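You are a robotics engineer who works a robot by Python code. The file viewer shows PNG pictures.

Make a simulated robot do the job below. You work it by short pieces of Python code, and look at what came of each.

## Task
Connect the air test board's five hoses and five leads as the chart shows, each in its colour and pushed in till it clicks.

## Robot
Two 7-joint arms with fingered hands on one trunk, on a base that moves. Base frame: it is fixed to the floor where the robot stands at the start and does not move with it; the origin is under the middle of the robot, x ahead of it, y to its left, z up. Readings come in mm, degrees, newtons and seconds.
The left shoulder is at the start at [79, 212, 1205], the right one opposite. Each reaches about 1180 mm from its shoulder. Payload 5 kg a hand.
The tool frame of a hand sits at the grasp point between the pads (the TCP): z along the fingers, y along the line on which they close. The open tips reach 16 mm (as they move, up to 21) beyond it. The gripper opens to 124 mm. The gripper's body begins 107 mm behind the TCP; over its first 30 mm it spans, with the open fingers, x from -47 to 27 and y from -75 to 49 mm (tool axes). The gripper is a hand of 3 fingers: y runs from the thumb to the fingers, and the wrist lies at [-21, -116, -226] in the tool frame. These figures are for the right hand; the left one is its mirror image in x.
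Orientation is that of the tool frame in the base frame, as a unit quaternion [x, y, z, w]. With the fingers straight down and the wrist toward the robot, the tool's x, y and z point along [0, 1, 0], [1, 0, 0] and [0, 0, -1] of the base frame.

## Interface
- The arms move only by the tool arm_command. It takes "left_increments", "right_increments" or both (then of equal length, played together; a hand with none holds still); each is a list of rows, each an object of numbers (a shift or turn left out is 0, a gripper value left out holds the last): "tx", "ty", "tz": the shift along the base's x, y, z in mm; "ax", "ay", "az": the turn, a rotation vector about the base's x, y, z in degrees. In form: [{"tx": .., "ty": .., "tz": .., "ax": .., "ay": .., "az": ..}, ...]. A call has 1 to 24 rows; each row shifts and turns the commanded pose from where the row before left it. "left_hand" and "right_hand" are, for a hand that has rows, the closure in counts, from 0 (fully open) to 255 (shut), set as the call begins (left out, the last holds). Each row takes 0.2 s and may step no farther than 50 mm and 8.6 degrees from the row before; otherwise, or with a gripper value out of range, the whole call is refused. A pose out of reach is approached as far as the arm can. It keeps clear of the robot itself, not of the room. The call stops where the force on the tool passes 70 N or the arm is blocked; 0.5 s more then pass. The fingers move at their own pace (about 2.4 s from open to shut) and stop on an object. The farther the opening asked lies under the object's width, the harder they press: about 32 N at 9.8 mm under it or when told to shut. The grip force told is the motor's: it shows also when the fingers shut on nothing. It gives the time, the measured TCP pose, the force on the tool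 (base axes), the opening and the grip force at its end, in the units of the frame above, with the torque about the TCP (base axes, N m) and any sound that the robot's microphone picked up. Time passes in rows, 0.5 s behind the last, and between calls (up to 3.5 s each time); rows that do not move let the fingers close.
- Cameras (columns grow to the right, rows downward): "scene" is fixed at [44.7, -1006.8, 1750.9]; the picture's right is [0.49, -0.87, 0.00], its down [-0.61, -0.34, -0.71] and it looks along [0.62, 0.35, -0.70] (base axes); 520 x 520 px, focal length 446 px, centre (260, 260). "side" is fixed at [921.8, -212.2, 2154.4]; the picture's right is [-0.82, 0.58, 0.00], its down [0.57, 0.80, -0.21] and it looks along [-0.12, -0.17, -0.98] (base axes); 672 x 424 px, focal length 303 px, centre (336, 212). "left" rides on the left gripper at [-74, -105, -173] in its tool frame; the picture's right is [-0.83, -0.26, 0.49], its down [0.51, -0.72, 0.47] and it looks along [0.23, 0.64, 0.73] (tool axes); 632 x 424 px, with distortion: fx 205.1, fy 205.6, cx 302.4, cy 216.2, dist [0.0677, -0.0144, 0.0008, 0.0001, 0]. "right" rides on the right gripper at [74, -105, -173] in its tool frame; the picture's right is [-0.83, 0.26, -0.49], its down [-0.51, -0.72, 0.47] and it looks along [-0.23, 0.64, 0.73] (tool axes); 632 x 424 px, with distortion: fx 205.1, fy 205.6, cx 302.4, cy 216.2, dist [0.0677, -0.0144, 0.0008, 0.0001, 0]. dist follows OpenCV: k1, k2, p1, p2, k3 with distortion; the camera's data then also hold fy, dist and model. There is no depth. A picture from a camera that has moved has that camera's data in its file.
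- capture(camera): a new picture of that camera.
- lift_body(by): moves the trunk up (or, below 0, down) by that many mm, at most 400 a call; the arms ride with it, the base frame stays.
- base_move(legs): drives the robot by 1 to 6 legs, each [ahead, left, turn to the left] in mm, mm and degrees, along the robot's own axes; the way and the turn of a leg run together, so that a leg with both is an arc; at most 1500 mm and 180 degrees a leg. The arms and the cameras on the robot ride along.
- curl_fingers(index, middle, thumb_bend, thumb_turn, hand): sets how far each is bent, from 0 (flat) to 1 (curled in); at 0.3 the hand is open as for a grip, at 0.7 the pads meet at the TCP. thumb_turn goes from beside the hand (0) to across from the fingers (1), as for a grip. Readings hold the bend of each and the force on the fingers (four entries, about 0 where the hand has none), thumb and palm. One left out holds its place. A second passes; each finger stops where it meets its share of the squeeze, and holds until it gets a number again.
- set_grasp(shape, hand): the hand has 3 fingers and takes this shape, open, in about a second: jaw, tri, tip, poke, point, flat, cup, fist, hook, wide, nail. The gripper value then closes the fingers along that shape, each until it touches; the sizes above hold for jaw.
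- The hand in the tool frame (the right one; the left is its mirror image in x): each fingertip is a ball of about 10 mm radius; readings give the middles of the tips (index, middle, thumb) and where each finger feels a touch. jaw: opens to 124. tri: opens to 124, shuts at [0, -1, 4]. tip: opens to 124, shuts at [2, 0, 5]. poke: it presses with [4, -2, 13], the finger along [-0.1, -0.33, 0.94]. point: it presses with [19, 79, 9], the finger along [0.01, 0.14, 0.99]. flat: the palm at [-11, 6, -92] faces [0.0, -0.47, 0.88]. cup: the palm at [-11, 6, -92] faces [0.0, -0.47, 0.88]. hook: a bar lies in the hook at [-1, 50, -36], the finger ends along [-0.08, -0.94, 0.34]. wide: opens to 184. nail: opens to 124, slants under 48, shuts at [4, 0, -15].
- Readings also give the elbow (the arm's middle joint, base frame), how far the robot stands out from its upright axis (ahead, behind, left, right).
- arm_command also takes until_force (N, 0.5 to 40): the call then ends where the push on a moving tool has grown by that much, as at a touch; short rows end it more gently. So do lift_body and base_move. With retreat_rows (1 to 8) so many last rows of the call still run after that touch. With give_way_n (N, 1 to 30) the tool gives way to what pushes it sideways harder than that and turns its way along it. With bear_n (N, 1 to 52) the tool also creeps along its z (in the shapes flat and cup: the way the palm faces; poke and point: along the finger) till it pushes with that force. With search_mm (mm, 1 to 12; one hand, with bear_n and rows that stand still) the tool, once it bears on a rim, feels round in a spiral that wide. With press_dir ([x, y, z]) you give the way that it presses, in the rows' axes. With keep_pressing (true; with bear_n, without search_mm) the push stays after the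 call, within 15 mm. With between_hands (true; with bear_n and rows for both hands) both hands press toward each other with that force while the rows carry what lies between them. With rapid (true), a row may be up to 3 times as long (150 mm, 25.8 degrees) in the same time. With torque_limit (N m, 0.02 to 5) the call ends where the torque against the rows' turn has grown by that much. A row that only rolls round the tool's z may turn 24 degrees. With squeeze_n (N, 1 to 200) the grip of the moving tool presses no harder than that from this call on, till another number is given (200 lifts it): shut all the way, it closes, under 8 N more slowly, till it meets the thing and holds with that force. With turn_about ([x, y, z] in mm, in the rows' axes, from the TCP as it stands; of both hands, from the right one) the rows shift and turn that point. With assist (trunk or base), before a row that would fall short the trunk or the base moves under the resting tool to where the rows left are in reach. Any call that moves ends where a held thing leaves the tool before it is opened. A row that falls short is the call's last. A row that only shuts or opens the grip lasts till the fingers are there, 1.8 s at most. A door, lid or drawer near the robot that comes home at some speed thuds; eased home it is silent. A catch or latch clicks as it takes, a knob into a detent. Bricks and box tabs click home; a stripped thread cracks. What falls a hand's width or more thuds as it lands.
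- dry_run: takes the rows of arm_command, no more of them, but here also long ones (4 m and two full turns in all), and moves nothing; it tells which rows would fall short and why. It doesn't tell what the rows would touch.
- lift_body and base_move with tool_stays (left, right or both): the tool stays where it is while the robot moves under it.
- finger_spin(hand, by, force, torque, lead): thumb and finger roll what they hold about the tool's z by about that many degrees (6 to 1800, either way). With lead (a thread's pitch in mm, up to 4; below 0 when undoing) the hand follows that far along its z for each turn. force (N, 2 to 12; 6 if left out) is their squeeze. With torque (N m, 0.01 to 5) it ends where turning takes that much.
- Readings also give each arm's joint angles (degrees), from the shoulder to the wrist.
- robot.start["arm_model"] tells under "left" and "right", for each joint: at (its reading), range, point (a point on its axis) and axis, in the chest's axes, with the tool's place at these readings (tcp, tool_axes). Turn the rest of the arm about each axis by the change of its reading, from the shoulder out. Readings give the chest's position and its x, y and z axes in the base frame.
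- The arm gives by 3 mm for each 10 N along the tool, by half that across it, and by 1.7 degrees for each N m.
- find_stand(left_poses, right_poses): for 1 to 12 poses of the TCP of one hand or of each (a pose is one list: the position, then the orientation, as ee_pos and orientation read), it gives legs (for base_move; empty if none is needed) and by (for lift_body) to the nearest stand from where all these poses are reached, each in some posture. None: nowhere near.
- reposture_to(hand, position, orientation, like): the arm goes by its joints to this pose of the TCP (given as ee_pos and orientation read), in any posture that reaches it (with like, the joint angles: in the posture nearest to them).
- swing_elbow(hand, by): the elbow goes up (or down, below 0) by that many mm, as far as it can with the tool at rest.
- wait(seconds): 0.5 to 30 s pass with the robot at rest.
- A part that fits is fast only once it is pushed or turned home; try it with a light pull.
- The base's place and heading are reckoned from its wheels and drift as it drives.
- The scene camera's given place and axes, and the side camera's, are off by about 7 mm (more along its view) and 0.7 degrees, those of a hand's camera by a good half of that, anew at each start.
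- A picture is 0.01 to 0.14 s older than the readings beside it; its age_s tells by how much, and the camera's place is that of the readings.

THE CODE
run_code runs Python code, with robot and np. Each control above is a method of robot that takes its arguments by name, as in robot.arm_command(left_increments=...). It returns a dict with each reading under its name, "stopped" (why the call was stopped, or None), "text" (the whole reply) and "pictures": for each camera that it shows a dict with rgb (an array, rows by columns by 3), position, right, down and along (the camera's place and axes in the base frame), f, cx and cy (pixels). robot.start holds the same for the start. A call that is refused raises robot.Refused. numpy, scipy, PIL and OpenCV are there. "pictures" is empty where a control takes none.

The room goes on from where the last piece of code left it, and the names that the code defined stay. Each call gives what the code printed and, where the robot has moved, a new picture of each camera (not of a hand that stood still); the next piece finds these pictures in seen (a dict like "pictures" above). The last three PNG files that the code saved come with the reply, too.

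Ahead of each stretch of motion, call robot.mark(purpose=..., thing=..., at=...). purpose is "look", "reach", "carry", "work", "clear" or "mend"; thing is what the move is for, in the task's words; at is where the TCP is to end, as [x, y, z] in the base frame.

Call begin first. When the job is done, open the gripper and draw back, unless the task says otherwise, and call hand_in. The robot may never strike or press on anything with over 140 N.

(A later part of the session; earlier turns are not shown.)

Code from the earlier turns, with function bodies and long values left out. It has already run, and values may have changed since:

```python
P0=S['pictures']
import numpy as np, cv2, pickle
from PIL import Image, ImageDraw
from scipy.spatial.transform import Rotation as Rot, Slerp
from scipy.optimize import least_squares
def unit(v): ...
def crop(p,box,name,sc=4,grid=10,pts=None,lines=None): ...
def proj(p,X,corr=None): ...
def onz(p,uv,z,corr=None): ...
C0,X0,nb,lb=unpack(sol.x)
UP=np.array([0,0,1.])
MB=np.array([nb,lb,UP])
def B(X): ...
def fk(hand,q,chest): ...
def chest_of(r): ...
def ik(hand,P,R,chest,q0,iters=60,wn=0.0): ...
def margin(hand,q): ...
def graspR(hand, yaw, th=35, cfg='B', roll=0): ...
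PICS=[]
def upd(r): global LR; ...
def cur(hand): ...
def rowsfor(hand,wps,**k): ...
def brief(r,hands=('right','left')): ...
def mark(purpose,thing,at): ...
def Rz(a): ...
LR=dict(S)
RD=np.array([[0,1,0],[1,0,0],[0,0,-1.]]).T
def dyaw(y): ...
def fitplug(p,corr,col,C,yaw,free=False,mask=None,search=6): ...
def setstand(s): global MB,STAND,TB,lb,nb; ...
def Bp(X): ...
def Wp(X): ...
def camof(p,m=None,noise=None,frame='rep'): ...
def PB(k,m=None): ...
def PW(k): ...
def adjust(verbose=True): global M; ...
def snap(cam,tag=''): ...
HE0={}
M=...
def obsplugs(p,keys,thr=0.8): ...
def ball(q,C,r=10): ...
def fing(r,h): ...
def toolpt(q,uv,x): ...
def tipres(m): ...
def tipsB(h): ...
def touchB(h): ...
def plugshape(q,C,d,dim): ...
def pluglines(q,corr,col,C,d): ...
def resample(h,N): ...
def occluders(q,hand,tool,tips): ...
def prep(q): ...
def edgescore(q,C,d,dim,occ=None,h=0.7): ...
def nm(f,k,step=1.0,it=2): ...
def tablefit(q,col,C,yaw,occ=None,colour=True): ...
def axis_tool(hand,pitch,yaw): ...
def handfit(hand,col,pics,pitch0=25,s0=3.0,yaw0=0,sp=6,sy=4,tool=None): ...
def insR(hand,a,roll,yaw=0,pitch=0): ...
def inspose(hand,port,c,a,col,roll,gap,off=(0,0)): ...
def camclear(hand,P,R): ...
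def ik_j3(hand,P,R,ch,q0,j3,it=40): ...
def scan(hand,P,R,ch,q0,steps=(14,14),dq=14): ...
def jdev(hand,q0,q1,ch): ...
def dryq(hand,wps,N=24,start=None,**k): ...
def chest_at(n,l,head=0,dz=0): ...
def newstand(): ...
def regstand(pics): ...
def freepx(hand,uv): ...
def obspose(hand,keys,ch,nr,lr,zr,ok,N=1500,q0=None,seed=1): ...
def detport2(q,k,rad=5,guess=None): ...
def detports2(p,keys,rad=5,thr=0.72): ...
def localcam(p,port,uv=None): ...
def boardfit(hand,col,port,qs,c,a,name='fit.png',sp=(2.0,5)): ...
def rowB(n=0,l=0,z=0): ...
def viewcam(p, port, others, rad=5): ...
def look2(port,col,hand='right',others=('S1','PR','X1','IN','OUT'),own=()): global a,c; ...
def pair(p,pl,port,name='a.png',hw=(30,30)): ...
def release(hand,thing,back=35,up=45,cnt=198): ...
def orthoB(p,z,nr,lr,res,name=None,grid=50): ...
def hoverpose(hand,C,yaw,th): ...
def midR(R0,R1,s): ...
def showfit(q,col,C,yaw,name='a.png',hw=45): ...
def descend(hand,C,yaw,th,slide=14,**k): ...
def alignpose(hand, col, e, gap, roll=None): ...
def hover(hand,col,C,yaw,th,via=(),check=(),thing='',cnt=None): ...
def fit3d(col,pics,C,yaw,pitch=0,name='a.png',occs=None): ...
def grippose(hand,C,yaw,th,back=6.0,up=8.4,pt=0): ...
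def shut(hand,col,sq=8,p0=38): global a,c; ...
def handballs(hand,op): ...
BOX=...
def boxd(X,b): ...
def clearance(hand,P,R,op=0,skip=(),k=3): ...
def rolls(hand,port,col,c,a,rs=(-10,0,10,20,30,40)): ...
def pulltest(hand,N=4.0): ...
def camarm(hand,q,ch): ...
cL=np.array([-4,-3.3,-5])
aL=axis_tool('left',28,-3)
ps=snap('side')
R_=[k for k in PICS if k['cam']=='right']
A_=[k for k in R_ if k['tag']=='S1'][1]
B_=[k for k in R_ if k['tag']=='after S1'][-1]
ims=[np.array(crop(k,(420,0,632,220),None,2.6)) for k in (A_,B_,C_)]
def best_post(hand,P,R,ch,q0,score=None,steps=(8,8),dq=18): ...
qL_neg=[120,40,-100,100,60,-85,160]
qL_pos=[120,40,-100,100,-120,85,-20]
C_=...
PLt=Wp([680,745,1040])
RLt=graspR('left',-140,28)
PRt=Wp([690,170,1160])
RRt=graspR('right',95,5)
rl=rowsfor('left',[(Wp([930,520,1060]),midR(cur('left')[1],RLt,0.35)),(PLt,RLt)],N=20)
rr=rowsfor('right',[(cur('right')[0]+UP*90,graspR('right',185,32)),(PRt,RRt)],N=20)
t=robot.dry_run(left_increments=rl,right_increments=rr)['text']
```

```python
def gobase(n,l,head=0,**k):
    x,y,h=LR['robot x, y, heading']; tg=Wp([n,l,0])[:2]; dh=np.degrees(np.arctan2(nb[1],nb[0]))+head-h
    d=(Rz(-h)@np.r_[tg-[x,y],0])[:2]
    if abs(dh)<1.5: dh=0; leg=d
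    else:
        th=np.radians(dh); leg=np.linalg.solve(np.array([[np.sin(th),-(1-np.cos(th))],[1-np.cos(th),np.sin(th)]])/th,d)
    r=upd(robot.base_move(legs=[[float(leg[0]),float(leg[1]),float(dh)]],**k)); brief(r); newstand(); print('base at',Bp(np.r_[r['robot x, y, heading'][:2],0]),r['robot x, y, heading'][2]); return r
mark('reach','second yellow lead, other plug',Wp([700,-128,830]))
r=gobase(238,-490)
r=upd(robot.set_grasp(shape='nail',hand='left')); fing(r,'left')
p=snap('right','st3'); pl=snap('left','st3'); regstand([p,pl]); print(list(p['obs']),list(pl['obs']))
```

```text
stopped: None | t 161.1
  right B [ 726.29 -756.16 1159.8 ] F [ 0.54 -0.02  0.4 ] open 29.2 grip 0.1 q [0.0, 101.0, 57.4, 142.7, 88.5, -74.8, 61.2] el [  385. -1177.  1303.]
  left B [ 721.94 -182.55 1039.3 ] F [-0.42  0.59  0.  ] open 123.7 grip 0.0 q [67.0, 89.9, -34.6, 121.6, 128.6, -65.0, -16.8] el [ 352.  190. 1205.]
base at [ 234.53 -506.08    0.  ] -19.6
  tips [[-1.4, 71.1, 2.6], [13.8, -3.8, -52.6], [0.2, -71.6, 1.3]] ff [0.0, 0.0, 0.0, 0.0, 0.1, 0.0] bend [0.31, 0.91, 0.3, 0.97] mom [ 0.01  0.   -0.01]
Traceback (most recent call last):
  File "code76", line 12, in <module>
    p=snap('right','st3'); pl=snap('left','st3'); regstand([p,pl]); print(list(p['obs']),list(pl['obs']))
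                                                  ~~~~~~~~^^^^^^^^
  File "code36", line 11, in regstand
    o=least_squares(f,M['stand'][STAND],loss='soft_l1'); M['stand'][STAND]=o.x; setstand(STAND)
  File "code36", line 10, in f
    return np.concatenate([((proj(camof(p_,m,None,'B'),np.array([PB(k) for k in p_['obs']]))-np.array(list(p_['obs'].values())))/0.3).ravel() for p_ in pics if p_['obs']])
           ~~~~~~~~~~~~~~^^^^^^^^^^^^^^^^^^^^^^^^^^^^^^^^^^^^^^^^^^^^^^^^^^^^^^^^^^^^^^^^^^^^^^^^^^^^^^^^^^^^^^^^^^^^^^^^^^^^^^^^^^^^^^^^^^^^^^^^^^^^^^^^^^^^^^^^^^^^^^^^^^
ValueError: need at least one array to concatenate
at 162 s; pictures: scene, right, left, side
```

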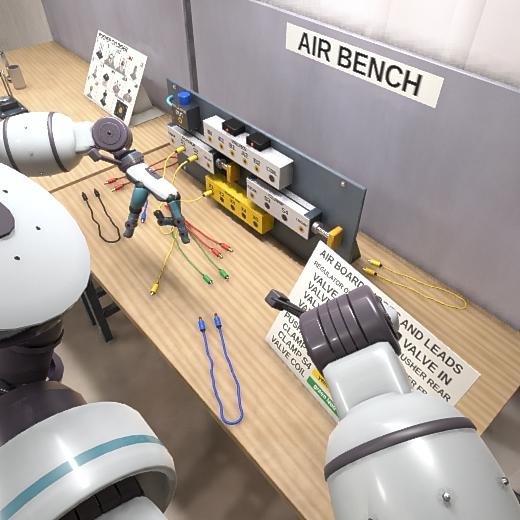

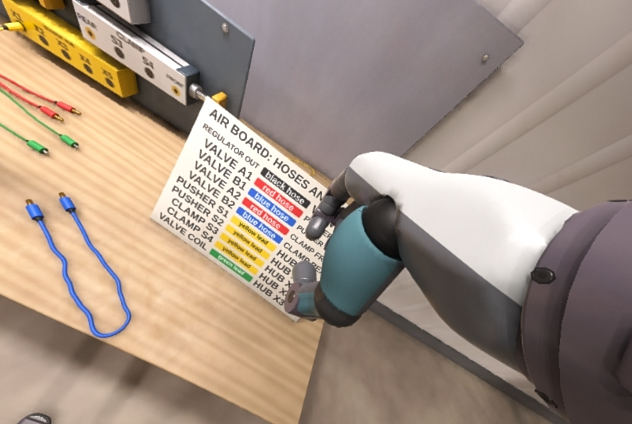

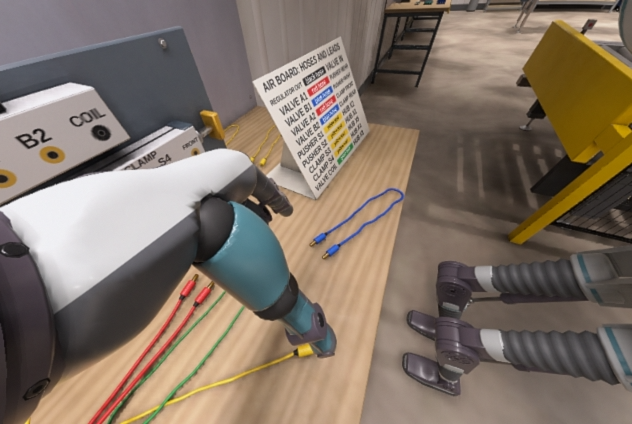

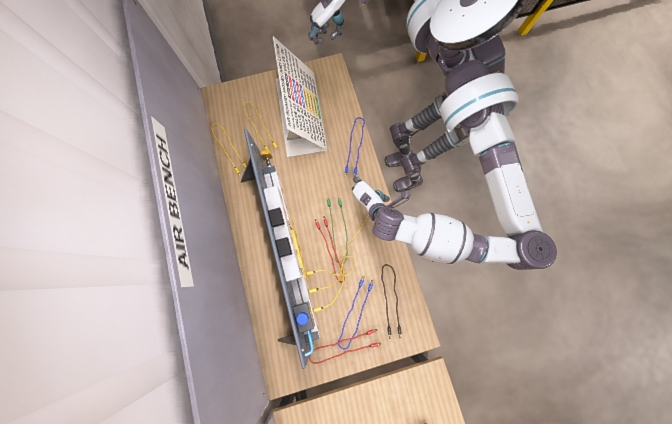

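```python
def seedstand(seeds):
    def f(x):
        m=dict(M); m['stand']={**M['stand'],STAND:x}
        return np.concatenate([(proj(camof(p_,m,None,'B'),PB(k))-uv) for p_,d_ in seeds for k,uv in d_.items()]+[[(x[0]-M['stand'][STAND][0])/2]])
    o=least_squares(f,M['stand'][STAND],loss='soft_l1'); M['stand'][STAND]=o.x; setstand(STAND); print(o.x,np.round(o.fun,1))
seedstand([(pl,dict(B2=(51,155),COIL=(101,133))),(p,dict(X4=(87,63),X5=(112,80),CR=(90,33),S3=(118,52),S4=(149,71),CF=(176,91)))])
regstand([p,pl]); print(list(p['obs']),list(pl['obs']))
adjust()
crop(pl,(245,25,380,205),'a.png',6)
print('base',Bp(np.r_[LR['robot x, y, heading'][:2],0]))
```

```text
[-19.46  -4.33  12.85] [-0.3  0.8 -1.7  0.8  0.6  6.5 -2.6  3.3 -0.1  1.2  1.   1.5  0.1  2.5 -0.3  0.2 -0. ]
stand [-19.8   -5.21   7.99] rms px 0.6563835857380986 [8, 2]
['CR', 'S3', 'S4', 'CF', 'X2', 'X3', 'X4', 'X5'] ['B2', 'COIL']
rms 0.6 he {'left': array([ 0.28,  0.09,  3.46, -0.  , -0.09, -0.1 ]), 'right': array([-0.52, -1.98, -0.99, -0.04,  0.12, -0.27])} stand {0: array([-19.38,   2.09,   1.4 ]), 1: array([-19.4 ,  -1.51,  -3.05]), 2: array([-19.42,  -0.84,  -7.58]), 3: array([-19.86,  -4.98,   7.92])} z [1081.42  981.29  881.34] [827.87]
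   right st2 7 noise [-0.3   0.02  0.73  0.04 -0.07  0.03] bad []
   left st2 10 noise [-0.26 -0.2   0.05 -0.02 -0.   -0.09] bad []
   left side view 8 noise [ 1.46 -0.    0.08  0.04  0.05  0.  ] bad [('S2', np.float64(3.6))]
   right preS2b 4 noise [-0.02  0.16 -0.03  0.   -0.02  0.02] bad []
   right st3 8 noise [-0.13 -0.14 -0.26 -0.04  0.11 -0.  ] bad []
   left st3 2 noise [ 0.12  0.13 -0.02  0.01 -0.    0.03] bad []
base [ 234.9  -488.52    0.  ]
at 162 s; pictures: a.png
```

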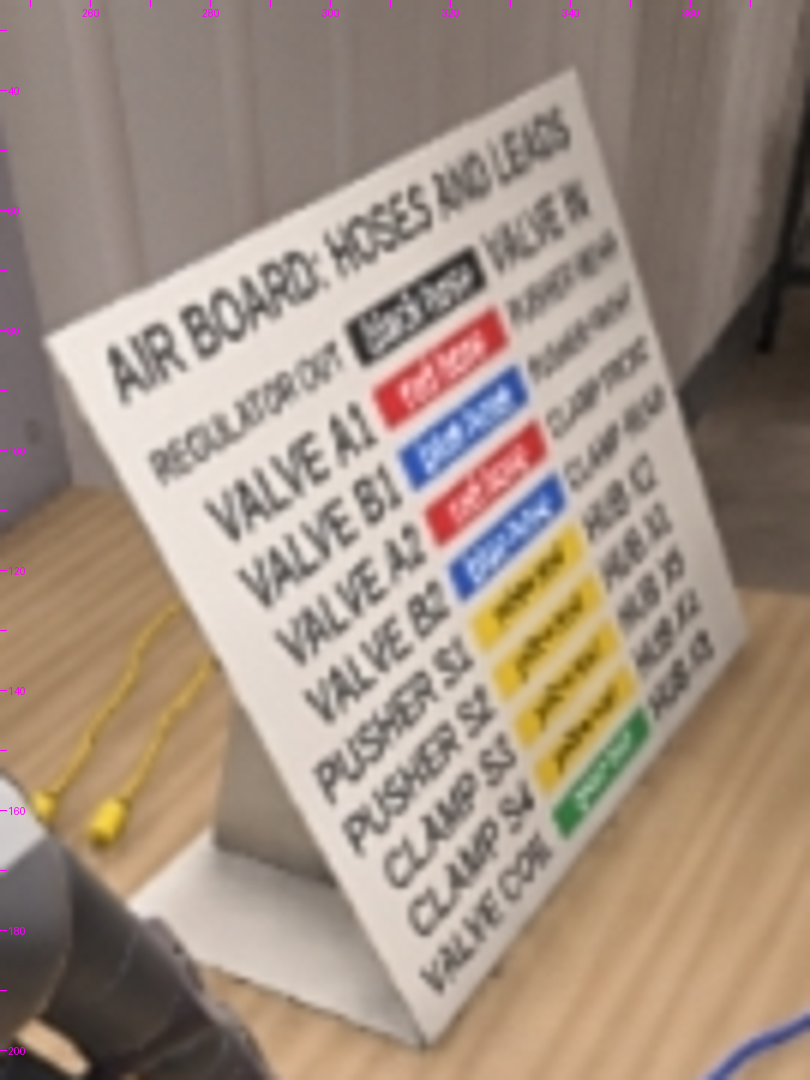

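```python
ps=snap('side'); orthoB(ps,827.5,(600,1100),(-620,250),0.65,'a.png')
q=camof(p)
for nm_,uv,y0 in (('Ga',(69,142),-95),('Gb',(38,146),-95),('R2a',(68,107),-95),('R2b',(52,114),-95),('B2a',(66,202),66),('B2b',(34,210),63)):
    C_,y_,s=fitplug(q,None,nm_[0],onz(q,np.array(uv,float),827.5),y0); print(nm_,Bp(C_),round(y_),round(s,2))
```

```text
Ga [ 878.95 -206.53  827.5 ] -100 0.94
Gb [ 831.01 -191.43  827.5 ] -96 0.93
R2a [ 952.28 -121.27  827.5 ] -82 0.76
R2b [ 916.63 -121.47  827.5 ] -92 0.79
B2a [ 758.28 -334.54  827.5 ] 64 0.91
B2b [ 720.6  -315.97  827.5 ] 64 0.91
at 162 s; pictures: a.png
```

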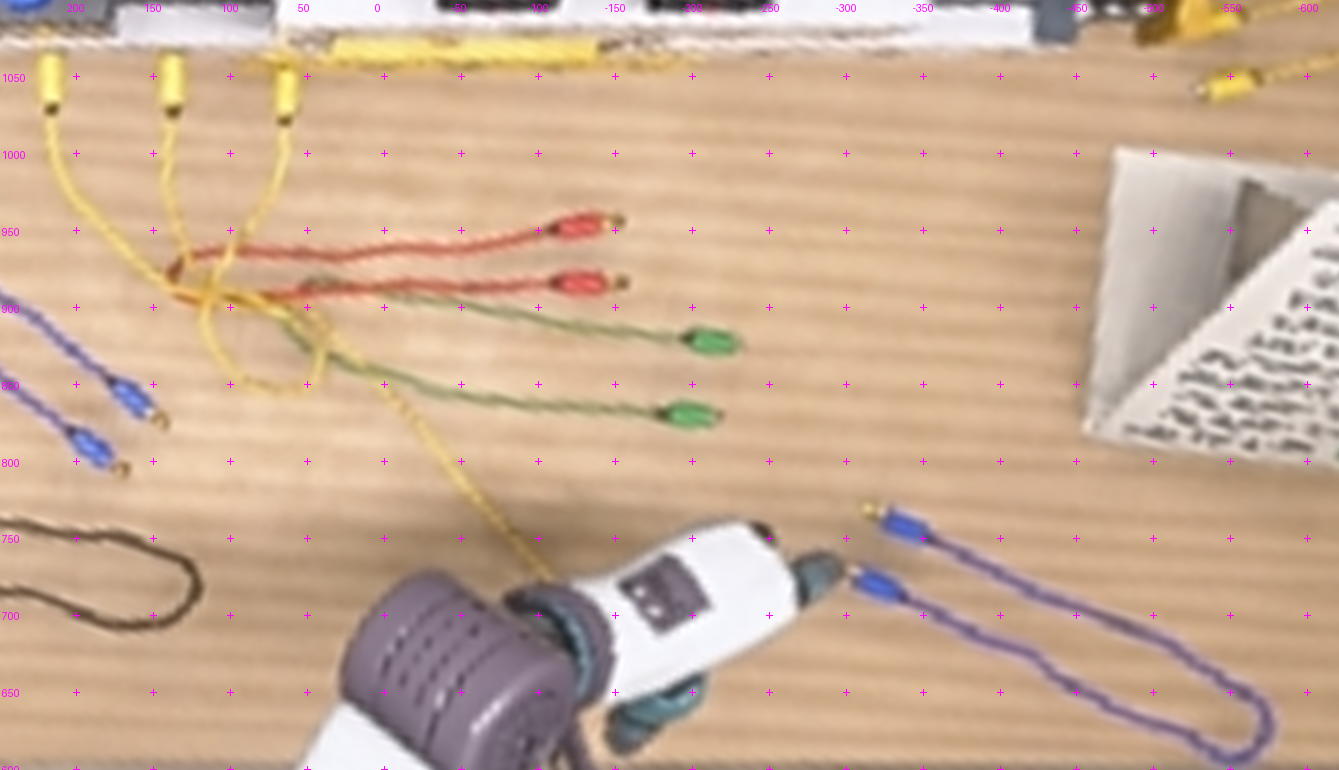

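```python
Cb=Wp([702,-128,827.5]); yb=-144
Pi,Ri=inspose('left','X2',cL,axis_tool('left',30,-3),'Y',0,-12)
res=hover('left','Y',Cb,yb,42,check=[(Wp([760,-110,900]),graspR('left',-90,35)),(Wp([900,-20,900]),Ri),(Pi,Ri)],thing='second yellow lead, other plug',cnt=198)
fing(LR,'left'); print(camarm('left',LR['left_joint angles'],chest_of(LR)))
```

```text
every row is in reach
stopped: None | t 164.0
  left B [ 742.83 -110.88  884.9 ] F [-0.67  0.08  0.4 ] open 36.2 grip 0.1 q [57.3, 80.2, -40.9, 101.5, 133.5, -73.5, -35.0] el [ 387.  181. 1124.]
   ["left joints allow a turn about the tool's z of: [70.0, -210.0]"]
plug [ 696.81 -130.29  827.5 ] -144.7 187
  tips [[-4.0, 24.9, -13.6], [13.1, -3.3, -56.2], [-1.7, -29.2, -15.9]] ff [0.1, 0.1, 0.0, 0.0, 0.1, 0.0] bend [0.71, 0.93, 0.48, 1.0] mom [ 0.02 -0.03  0.03]
(63, 87)
at 164 s; pictures: scene, left, side, a.png
```

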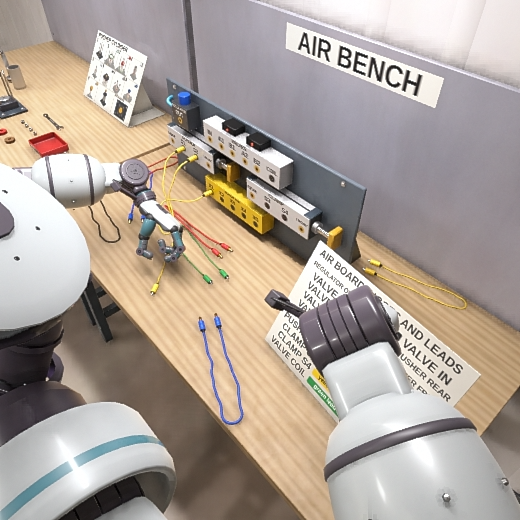

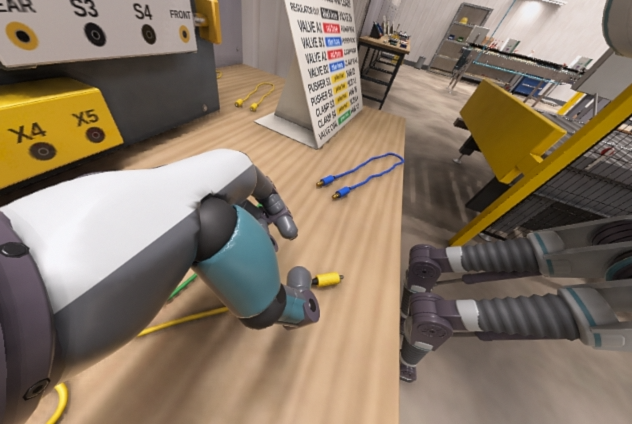

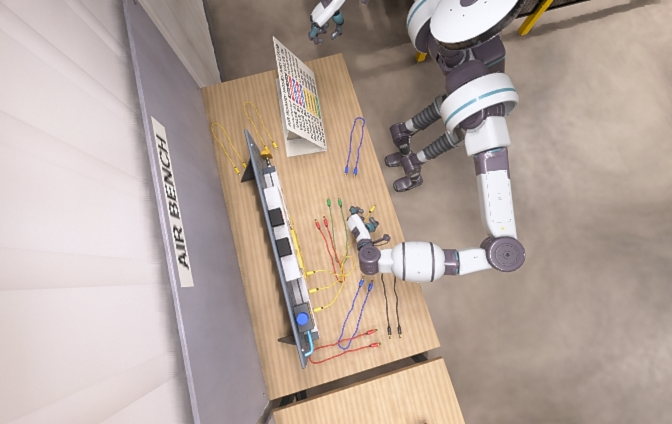

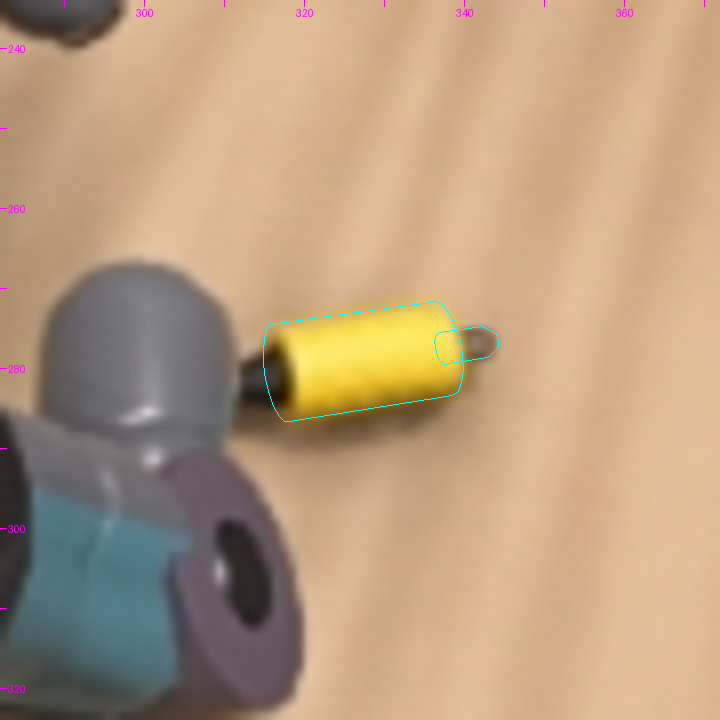

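```python
ph=PICS[-1]; ph['obs']=detports2(ph,['CR','S3','S4','CF','X4','X5']); adjust()
q=camof(ph,noise=ph['noise']); Cb,yb,s=tablefit(q,'Y',res[0],res[1],colour=False); print(Bp(Cb),yb)
Pg,Rg=descend('left',Cb,yb-1,42); print(tipsB('left'))
p=snap('left','at plug'); q=camof(p); P,R=p['tool']
crop(p,(260,215,345,300),'a.png',8,lines=pluglines(q,None,'Y',Cb,dyaw(yb))+[ball(q,P+R@np.array(t),r_) for t,r_ in ((p['tips'][0],8.5),(p['tips'][2],10.5))])
```

```text
left CR off [-2.02 -1.57] 0.88
   left S3 off [-1.1 -1.5] 0.98
   left S4 off [-0.57 -1.41] 0.99
   left CF off [-0.25 -1.28] 0.94
   left X4 off [-1.11 -0.55] 0.97
   left X5 off [-0.77 -0.63] 0.98
rms 0.6 he {'left': array([ 0.64,  0.58,  3.41, -0.02, -0.07, -0.11]), 'right': array([-0.53, -2.01, -0.98, -0.02,  0.13, -0.29])} stand {0: array([-19.35,   1.92,   1.65]), 1: array([-19.37,  -1.78,  -2.48]), 2: array([-19.41,  -0.86,  -7.42]), 3: array([-19.86,  -4.8 ,   7.38])} z [1081.5   981.41  881.41] [827.9]
   left st2 10 noise [-0.29 -0.23  0.09 -0.02 -0.01 -0.12] bad []
   left side view 8 noise [ 0.91 -0.01  0.1   0.04  0.04  0.01] bad [('S2', np.float64(3.6))]
   right preS2b 4 noise [ 0.04  0.21 -0.    0.   -0.02  0.01] bad []
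   right st3 8 noise [-0.19 -0.04 -0.23 -0.03  0.1   0.02] bad []
   left st3 2 noise [ 0.23  0.26  0.03  0.01 -0.01  0.06] bad []
   left hover 6 noise [-0.04 -0.22 -0.45  0.08  0.   -0.02] bad []
[ 697.46 -130.28  827.5 ] -144.86783065210687
stopped: None | t 167.9
  left B [ 702.91 -139.82  822.  ] F [-0.02  0.95 -0.5 ] open 27.4 grip 0.0 q [52.9, 80.3, -45.1, 105.3, 132.3, -67.0, -39.6] el [ 379.  180. 1122.]
   ["left joints allow a turn about the tool's z of: [140.0, -200.0]"]
  off [ 0.17 -0.06 -0.09]
[[716.6, -148.7, 834.9], [734.9, -102.5, 856.1], [692.1, -108.0, 836.8]]
at 168 s; pictures: scene, left, side, a.png
```

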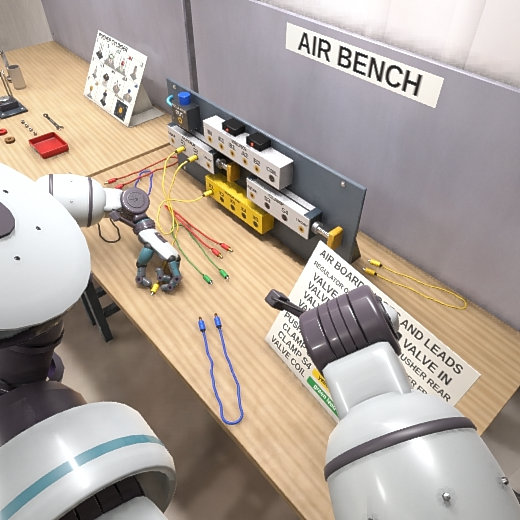

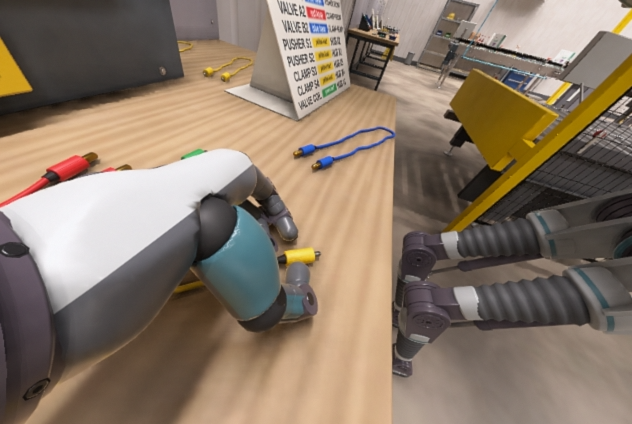

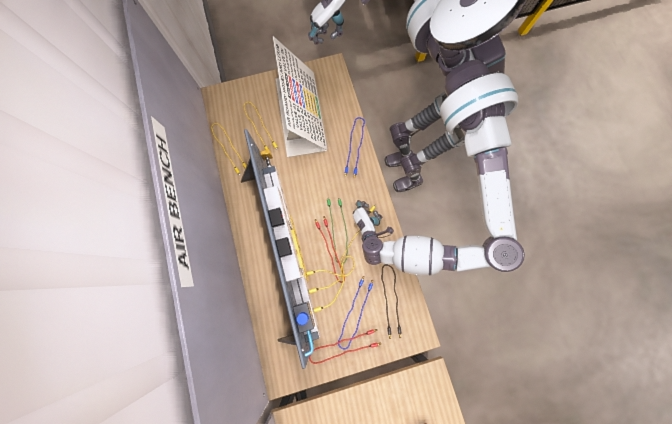

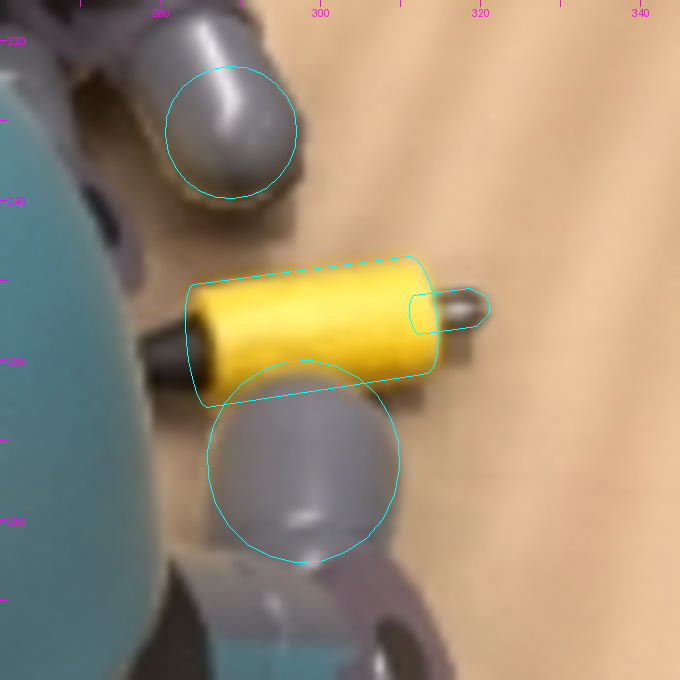

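```python
CH_N=unit(np.cross(np.array([963,-474,1085])-np.array([816,-459,821]),np.array([768,-874,821])-np.array([816,-459,821])))
_u,_v=np.meshgrid(np.linspace(0,1,25),np.linspace(0,1,18))
CHART=(np.array([816,-459,821])+_u[...,None]*np.array([-47,-416,0])+_v[...,None]*np.array([147,-15,264])).reshape(-1,3)
CHART=np.vstack([CHART]+[np.array([830,-555,823])+u_*np.array([155,-12,0])*(1-v_)+v_*np.array([118,-12,240]) for u_ in np.linspace(0,1,8) for v_ in np.linspace(0,1,10)]+[np.array([1000,-478,822])+u_*np.array([-47,-416,0]) for u_ in np.linspace(0,1,25)])
def armballs(hand,q,ch,op=1):
    P,R,pts,axs=fk(hand,q,ch); nm_,X,r=handballs(hand,op); X=list(P+X@R.T); r=list(r); nm_=list(nm_)
    w=pts[5]; u=unit(pts[4]-w)
    for s,rad in ((0,68),(60,62),(110,78),(160,88),(210,80),(260,60),(310,58)): X.append(w+u*s); r.append(rad); nm_.append('fore%d'%s)
    X.append(pts[6]); r.append(50); nm_.append('wrist')
    X.append((pts[4]+pts[3])/2); r.append(62); nm_.append('fore'); X.append(pts[3]); r.append(78); nm_.append('elbow')
    for s in (0.25,0.5,0.75): X.append(pts[1]+(pts[3]-pts[1])*s); r.append(62); nm_.append('upper')
    return nm_,Bp(np.array(X)),np.array(r)
def armclear(hand,q,ch,op=1,k=3,skiptable=False):
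    nm_,X,r=armballs(hand,q,ch,op); out=[]
    for b in BOX:
        d=boxd(X,BOX[b])-r
        if b=='table' and skiptable: d=np.where([n_ in('index','thumb','middle') for n_ in nm_],999,d)
        out.append((round(float(d.min())),b,nm_[d.argmin()]))
    d=np.linalg.norm(X[:,None]-CHART,axis=2).min(1)-r-3; out.append((round(float(d.min())),'chart',nm_[d.argmin()]))
    return sorted(out)[:k]
def obspose(hand,keys,ch,nr,lr,zr,ok,N=4000,seed=1,minclear=35,keep=40):
    g=np.random.default_rng(seed); T=np.array([PW(k)-8*nb for k in keys]); best=[]; sx=1 if hand=='left' else -1; _,HX,hr=handballs(hand,1)
    for i in range(N):
        R=MB.T@Rz(sx*g.uniform(-150,0))@Rot.from_rotvec(np.radians([g.uniform(-55,55),g.uniform(-60,30),0])).as_matrix()@RD
        cam=Wp([g.uniform(*nr),g.uniform(*lr),g.uniform(*zr)]); P=cam-R@HE0[hand][0]
        if not ok(Bp(P+HX@R.T),hr): continue
        q=camof(dict(P0[hand],cam=hand,tool=(P,R),stand=STAND))
        if ((T-cam)@q['along']).min()<50: continue
        fp=freepx(hand,proj(q,T)).min()
        if fp<14: continue
        qq,e=ik(hand,P,R,ch,LR[hand+'_joint angles'],40,0.1)
        if e<1:
            cl=armclear(hand,qq,ch)[0]
            if cl[0]>minclear: best.append((margin(hand,qq),fp,P,R,qq,cl))
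        if len(best)>keep: break
    best.sort(key=lambda t:-t[0])
    for b in best[:5]: print(round(b[0]),round(b[1]),np.round(Bp(b[2])),'cam',np.round(Bp(b[2]+b[3]@HE0[hand][0])),'z',B(b[3][:,2]),'y',B(b[3][:,1]),np.round(b[4]),b[5])
    return best
ch=chest_of(LR)
ok=lambda X,r: (X[:,0]+r).max()<1015 and (X[:,2]-r).min()>930 and (X[:,1]+r).max()<-245
best=obspose('right',['X2','X3','X4'],ch,(930,990),(-440,-370),(1120,1200),ok,N=20000)
```

```text
at 168 s; pictures: none, as the robot has not moved
```

```python
import glob, time
fs=sorted(glob.glob('/workdir/runs/start0/lib*.py'))
import inspect
print(open(fs[1]).read()); print(open(fs[2]).read())
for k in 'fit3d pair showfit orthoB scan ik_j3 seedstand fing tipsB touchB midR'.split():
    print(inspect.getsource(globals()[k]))
ps=snap('scene','c2'); pd_=snap('side','c2'); pl=snap('left','c2')
crop(ps,(0,0,520,520),'a.png',2); orthoB(pd_,827,(580,1100),(-600,500),1.0,'b.png'); crop(pl,(0,0,632,424),'c.png',2)
```

```text
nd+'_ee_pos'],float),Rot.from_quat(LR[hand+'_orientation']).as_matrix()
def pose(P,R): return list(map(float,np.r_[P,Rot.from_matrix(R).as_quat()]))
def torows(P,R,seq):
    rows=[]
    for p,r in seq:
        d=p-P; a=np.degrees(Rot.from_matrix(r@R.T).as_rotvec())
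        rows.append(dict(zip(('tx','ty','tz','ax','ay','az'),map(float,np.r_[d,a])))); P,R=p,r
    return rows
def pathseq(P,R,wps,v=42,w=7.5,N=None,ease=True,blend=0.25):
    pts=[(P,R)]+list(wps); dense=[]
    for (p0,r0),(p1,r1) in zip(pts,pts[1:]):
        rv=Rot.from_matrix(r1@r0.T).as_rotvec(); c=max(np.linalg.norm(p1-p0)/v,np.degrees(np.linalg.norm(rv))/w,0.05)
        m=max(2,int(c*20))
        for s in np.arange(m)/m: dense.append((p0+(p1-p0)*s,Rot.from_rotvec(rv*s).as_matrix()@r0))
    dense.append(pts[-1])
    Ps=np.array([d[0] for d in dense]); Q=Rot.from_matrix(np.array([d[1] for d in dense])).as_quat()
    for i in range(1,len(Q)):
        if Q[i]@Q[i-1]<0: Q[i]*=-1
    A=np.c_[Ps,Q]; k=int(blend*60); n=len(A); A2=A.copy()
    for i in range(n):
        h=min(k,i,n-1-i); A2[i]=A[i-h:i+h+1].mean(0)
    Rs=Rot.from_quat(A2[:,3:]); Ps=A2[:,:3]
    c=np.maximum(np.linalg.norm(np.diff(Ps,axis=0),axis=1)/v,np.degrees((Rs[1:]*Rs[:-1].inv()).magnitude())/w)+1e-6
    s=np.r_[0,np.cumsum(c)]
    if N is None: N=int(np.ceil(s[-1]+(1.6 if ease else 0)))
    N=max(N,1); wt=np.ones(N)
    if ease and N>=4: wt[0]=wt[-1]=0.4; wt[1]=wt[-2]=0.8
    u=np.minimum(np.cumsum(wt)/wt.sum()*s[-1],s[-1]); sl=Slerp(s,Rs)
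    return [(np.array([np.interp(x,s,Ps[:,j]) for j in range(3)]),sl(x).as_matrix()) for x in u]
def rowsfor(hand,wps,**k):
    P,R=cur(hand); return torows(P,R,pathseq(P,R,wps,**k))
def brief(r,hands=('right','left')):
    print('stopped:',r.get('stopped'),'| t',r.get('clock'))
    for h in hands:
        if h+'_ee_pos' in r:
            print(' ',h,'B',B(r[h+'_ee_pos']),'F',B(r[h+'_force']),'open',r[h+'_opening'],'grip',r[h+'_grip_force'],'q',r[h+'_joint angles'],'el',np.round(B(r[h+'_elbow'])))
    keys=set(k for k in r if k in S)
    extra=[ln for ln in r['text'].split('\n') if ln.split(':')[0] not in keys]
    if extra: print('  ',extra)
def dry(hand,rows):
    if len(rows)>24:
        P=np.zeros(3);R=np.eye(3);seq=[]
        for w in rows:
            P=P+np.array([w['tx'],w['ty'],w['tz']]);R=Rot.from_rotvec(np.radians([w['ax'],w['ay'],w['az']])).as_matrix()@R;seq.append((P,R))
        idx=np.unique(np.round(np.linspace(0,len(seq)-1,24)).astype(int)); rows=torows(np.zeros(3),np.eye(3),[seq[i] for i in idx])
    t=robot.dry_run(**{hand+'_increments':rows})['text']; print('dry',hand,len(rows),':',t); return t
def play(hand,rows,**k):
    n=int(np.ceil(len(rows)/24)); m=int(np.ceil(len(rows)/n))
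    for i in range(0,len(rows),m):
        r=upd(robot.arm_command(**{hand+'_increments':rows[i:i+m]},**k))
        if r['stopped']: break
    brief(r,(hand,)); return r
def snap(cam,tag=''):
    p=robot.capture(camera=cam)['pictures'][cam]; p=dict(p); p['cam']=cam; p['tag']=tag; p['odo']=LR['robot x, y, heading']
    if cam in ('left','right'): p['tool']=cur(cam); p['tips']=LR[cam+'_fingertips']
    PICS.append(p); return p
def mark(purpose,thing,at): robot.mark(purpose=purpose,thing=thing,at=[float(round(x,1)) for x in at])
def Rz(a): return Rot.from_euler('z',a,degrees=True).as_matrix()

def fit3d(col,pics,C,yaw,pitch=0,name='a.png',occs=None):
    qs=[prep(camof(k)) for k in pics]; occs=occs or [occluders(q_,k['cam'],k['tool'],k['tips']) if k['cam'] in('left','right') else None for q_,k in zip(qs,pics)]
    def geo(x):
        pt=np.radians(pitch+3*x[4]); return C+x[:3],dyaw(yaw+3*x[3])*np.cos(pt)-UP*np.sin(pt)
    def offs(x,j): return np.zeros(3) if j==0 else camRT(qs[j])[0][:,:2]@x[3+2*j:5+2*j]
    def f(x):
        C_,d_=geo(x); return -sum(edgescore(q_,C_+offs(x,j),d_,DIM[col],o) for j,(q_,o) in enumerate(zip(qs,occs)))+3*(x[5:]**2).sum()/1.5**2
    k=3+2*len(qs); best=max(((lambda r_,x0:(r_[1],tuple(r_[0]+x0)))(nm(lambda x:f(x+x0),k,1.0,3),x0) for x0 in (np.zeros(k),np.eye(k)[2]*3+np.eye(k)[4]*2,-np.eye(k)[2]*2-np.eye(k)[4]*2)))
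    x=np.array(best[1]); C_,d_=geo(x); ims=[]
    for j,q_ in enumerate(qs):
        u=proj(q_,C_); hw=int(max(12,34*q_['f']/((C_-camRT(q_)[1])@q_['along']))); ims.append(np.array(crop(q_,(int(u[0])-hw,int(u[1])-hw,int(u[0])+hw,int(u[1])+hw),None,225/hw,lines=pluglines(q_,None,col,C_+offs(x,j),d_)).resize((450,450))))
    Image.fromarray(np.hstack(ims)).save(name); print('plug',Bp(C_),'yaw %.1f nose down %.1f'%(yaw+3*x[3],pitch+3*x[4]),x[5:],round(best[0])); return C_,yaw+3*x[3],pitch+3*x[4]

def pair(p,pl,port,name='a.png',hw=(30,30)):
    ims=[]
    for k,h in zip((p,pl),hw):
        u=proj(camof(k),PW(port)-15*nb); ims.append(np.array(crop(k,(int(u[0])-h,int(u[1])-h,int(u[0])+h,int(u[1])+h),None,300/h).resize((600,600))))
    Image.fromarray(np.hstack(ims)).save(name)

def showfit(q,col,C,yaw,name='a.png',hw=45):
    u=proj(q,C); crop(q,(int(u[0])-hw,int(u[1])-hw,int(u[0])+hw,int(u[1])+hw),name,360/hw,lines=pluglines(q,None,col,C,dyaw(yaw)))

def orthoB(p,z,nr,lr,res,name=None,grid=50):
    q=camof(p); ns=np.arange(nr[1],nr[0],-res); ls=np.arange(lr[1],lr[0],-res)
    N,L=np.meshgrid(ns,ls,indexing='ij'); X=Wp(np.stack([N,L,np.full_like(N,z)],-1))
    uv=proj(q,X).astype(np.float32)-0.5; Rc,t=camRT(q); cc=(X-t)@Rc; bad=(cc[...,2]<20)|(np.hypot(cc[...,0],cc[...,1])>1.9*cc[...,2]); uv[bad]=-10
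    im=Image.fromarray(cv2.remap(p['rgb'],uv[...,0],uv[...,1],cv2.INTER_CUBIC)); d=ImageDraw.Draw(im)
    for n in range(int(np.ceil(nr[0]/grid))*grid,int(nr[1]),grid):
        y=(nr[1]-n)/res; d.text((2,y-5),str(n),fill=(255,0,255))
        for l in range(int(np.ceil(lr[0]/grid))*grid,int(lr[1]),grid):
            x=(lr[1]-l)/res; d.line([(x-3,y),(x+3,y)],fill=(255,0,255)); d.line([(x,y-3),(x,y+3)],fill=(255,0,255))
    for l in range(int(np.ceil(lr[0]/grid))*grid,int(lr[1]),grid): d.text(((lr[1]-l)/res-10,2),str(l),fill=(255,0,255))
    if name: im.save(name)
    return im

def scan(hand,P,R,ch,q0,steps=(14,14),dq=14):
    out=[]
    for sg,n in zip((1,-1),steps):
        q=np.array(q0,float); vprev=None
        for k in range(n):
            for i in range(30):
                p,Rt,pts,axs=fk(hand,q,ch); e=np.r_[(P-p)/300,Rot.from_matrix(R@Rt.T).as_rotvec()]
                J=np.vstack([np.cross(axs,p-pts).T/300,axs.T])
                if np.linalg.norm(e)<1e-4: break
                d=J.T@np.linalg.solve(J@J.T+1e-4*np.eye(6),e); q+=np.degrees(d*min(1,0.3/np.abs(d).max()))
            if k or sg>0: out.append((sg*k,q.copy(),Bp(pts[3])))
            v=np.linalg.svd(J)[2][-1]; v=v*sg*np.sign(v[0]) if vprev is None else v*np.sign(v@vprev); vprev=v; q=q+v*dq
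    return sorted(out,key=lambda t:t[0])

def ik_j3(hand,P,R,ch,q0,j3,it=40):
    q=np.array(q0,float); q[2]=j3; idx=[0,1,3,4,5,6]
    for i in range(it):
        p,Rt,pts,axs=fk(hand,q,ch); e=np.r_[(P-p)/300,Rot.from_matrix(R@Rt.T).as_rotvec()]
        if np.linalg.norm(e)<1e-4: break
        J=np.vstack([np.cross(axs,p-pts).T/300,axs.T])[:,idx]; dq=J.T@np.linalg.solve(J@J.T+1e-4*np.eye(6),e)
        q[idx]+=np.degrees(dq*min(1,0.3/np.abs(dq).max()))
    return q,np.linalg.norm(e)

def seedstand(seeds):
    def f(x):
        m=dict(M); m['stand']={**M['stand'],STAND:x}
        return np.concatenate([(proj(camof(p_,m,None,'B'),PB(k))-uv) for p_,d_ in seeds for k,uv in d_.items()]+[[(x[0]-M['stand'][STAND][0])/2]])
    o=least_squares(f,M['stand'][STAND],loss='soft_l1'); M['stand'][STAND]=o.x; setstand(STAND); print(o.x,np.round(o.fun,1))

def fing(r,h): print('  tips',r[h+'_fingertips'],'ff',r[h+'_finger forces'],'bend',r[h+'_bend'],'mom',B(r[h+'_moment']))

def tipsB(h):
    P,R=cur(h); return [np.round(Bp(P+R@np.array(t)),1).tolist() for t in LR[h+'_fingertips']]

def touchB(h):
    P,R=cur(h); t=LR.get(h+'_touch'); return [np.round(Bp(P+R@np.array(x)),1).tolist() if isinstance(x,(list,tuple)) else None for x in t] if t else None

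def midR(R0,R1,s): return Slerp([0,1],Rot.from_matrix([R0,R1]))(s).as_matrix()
at 168 s; pictures: a.png, b.png, c.png
```

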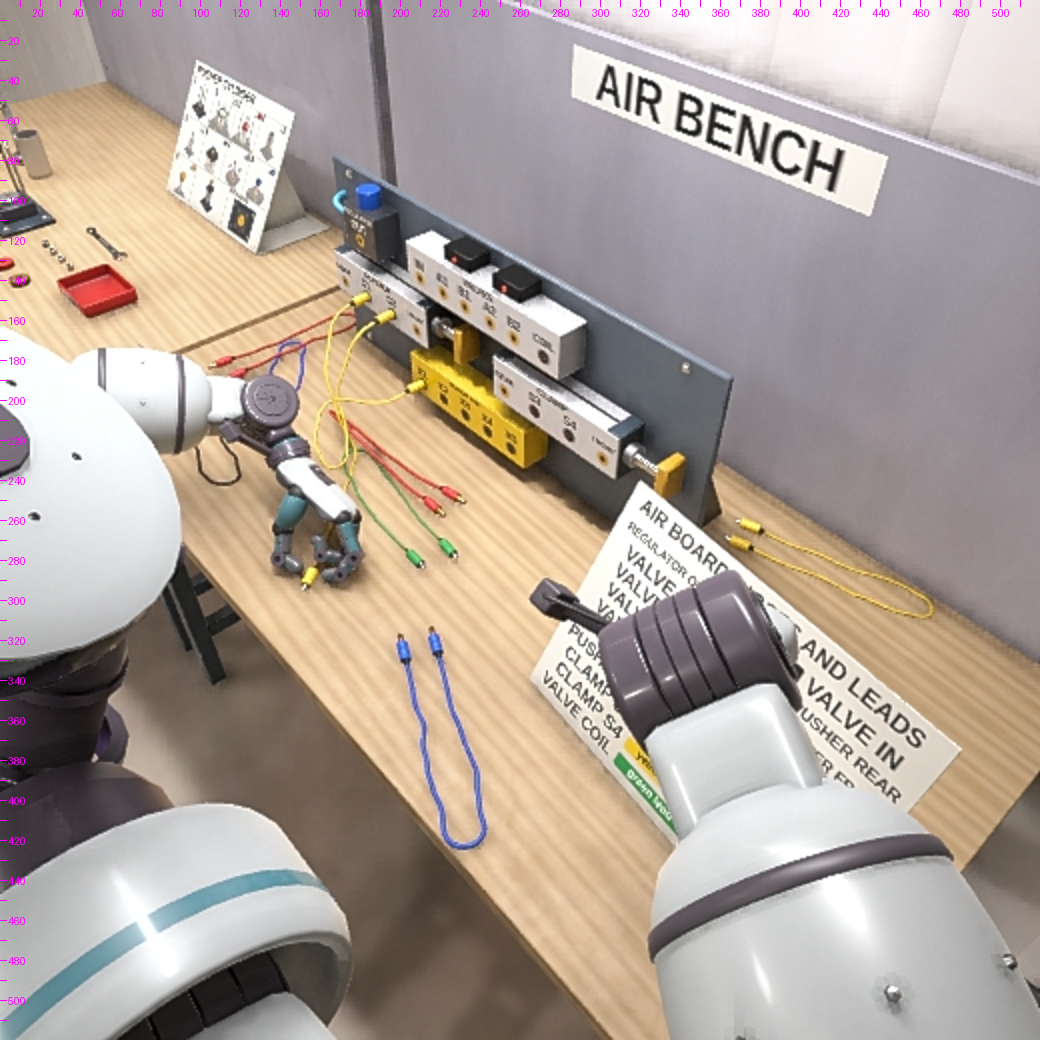

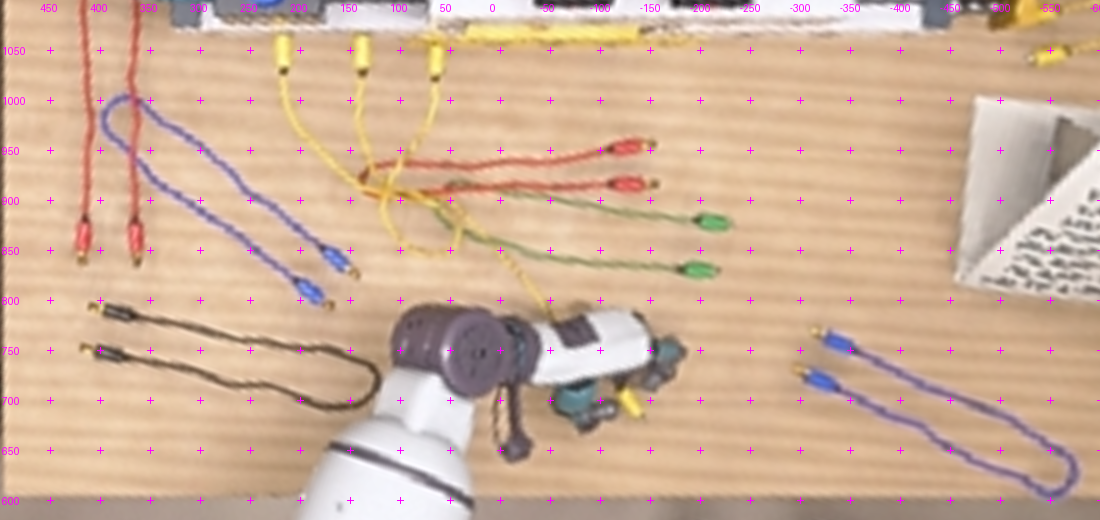

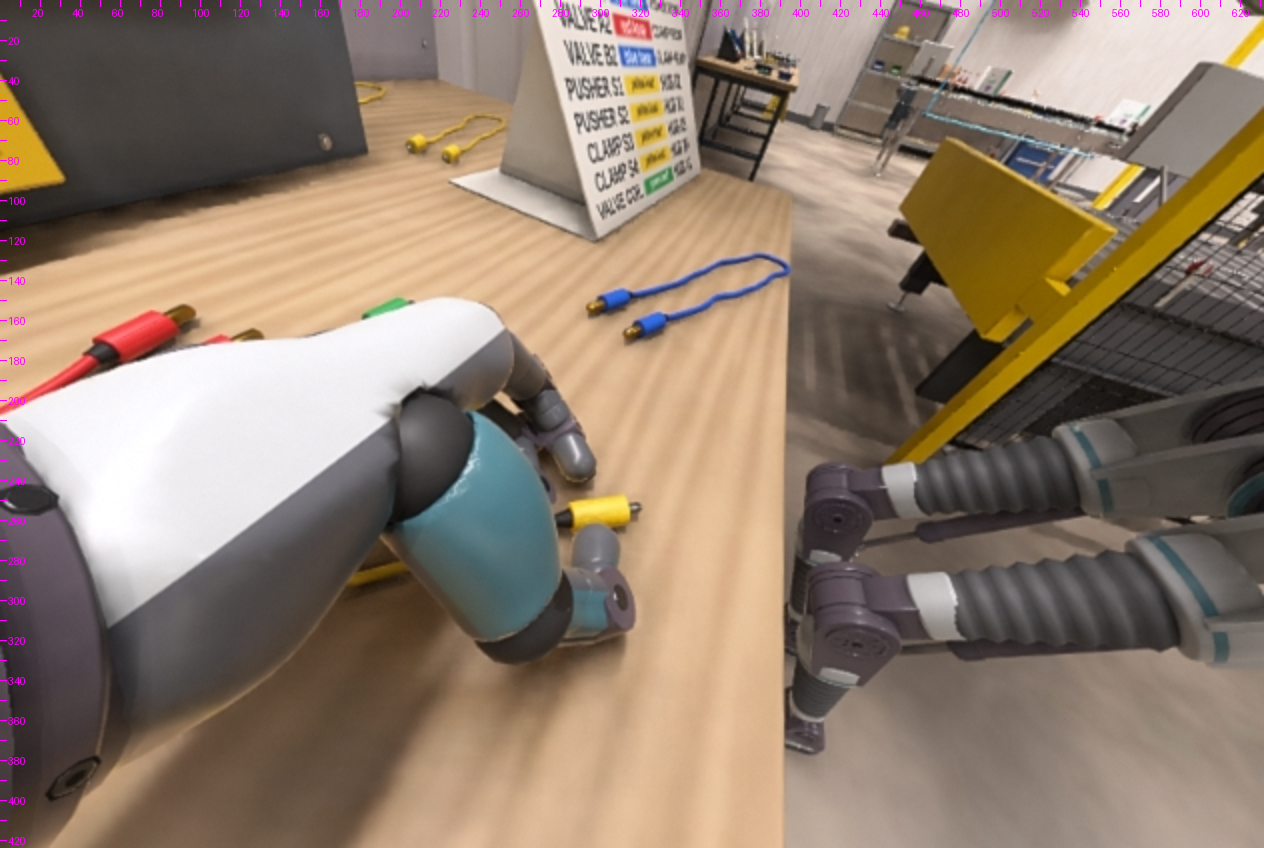

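```python
ch=chest_of(LR)
ok=lambda X,r: (X[:,0]+r).max()<1035 and (X[:,2]-r).min()>865 and (X[:,1]+r).max()<-255
bs=obspose('right',['X2','X3','X4','X5'],ch,(780,980),(-470,-290),(930,1200),ok,N=12000,minclear=22,keep=60)
print(len(bs))
for b in sorted(bs,key=lambda b:-Bp(b[2]+b[3]@HE0['right'][0])[0])[:12]:
    print(round(b[0]),round(b[1]),np.round(Bp(b[2])),'cam',np.round(Bp(b[2]+b[3]@HE0['right'][0])),'z',B(b[3][:,2]),'y',B(b[3][:,1]),np.round(b[4]),b[5],camarm('right',b[4],ch))
```

```text
3 89 [ 999. -335. 1155.] cam [ 827. -463. 1180.] z [ 0.49  0.58 -0.66] y [0.25 0.63 0.73] [-50. 144.  80. 110.  -1. -15.  89.] (81, 'chart', 'thumb')
3 102 [1010. -350. 1101.] cam [ 819. -449. 1108.] z [ 0.59  0.56 -0.58] y [0.33 0.49 0.81] [-53. 144.  73. 113. -27. -32. 114.] (32, 'chart', 'thumb')
2 18 [ 938. -372.  996.] cam [ 785. -440. 1132.] z [ 0.15  0.47 -0.87] y [0.83 0.43 0.37] [-47. 145.  66. 118.  25. -33. 104.] (23, 'chart', 'palm')
2 28 [1007. -313. 1212.] cam [ 855. -461. 1179.] z [ 0.68  0.57 -0.46] y [-0.17  0.74  0.66] [-52. 145.  85. 107. -15.  -9.  75.] (95, 'plate', 'thumb')
2 19 [ 958. -345. 1055.] cam [ 790. -469. 1107.] z [ 0.29  0.76 -0.59] y [0.6  0.34 0.72] [-64. 140.  81. 115. -25. -23. 130.] (23, 'chart', 'palm')
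14
2 28 [1007. -313. 1212.] cam [ 855. -461. 1179.] z [ 0.68  0.57 -0.46] y [-0.17  0.74  0.66] [-52. 145.  85. 107. -15.  -9.  75.] (95, 'plate', 'thumb') (-50, 95)
3 89 [ 999. -335. 1155.] cam [ 827. -463. 1180.] z [ 0.49  0.58 -0.66] y [0.25 0.63 0.73] [-50. 144.  80. 110.  -1. -15.  89.] (81, 'chart', 'thumb') (-61, 89)
1 69 [ 965. -287. 1177.] cam [ 826. -448. 1138.] z [ 0.65  0.62 -0.43] y [-0.26  0.72  0.65] [-56. 146.  86. 111. -28. -10.  82.] (86, 'chart', 'fore160') (-52, 94)
0 21 [ 969. -298. 1086.] cam [ 824. -447. 1144.] z [ 0.26  0.63 -0.73] y [0.32 0.66 0.68] [-55. 147.  79. 106.  15.  -7.  80.] (37, 'chart', 'fore0') (-47, 97)
3 102 [1010. -350. 1101.] cam [ 819. -449. 1108.] z [ 0.59  0.56 -0.58] y [0.33 0.49 0.81] [-53. 144.  73. 113. -27. -32. 114.] (32, 'chart', 'thumb') (-84, 68)
1 34 [ 950. -302. 1109.] cam [ 810. -461. 1149.] z [ 0.33  0.62 -0.71] y [0.14 0.71 0.69] [-53. 146.  79. 109.  14.  -4.  72.] (61, 'chart', 'fore0') (-43, 99)
1 29 [ 972. -301. 1087.] cam [ 806. -435. 1117.] z [ 0.33  0.75 -0.57] y [0.45 0.4  0.8 ] [-65. 145.  85. 110. -28. -20. 124.] (24, 'chart', 'wrist') (-67, 84)
0 53 [ 999. -376. 1126.] cam [ 792. -434. 1121.] z [ 0.76  0.31 -0.57] y [0.33 0.57 0.75] [-43. 147.  66. 120. -11. -49.  96.] (46, 'chart', 'thumb') (-100, 40)
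1 63 [ 948. -295. 1059.] cam [ 791. -442. 1036.] z [ 0.58  0.65 -0.5 ] y [-0.04  0.64  0.77] [-61. 146.  76. 113. -52. -23. 114.] (35, 'chart', 'fore0') (-72, 80)
2 19 [ 958. -345. 1055.] cam [ 790. -469. 1107.] z [ 0.29  0.76 -0.59] y [0.6  0.34 0.72] [-64. 140.  81. 115. -25. -23. 130.] (23, 'chart', 'palm') (-69, 82)
2 24 [ 933. -398. 1037.] cam [ 786. -450. 1186.] z [ 0.11  0.33 -0.94] y [0.82 0.5  0.28] [-37. 145.  63. 118.  47. -32.  86.] (40, 'chart', 'middle') (-82, 69)
0 58 [ 973. -341. 1017.] cam [ 786. -447. 1022.] z [ 0.65  0.45 -0.61] y [0.19 0.68 0.71] [-54. 147.  66. 116. -29. -36. 101.] (33, 'chart', 'thumb') (-88, 61)
at 168 s; pictures: none, as the robot has not moved
```

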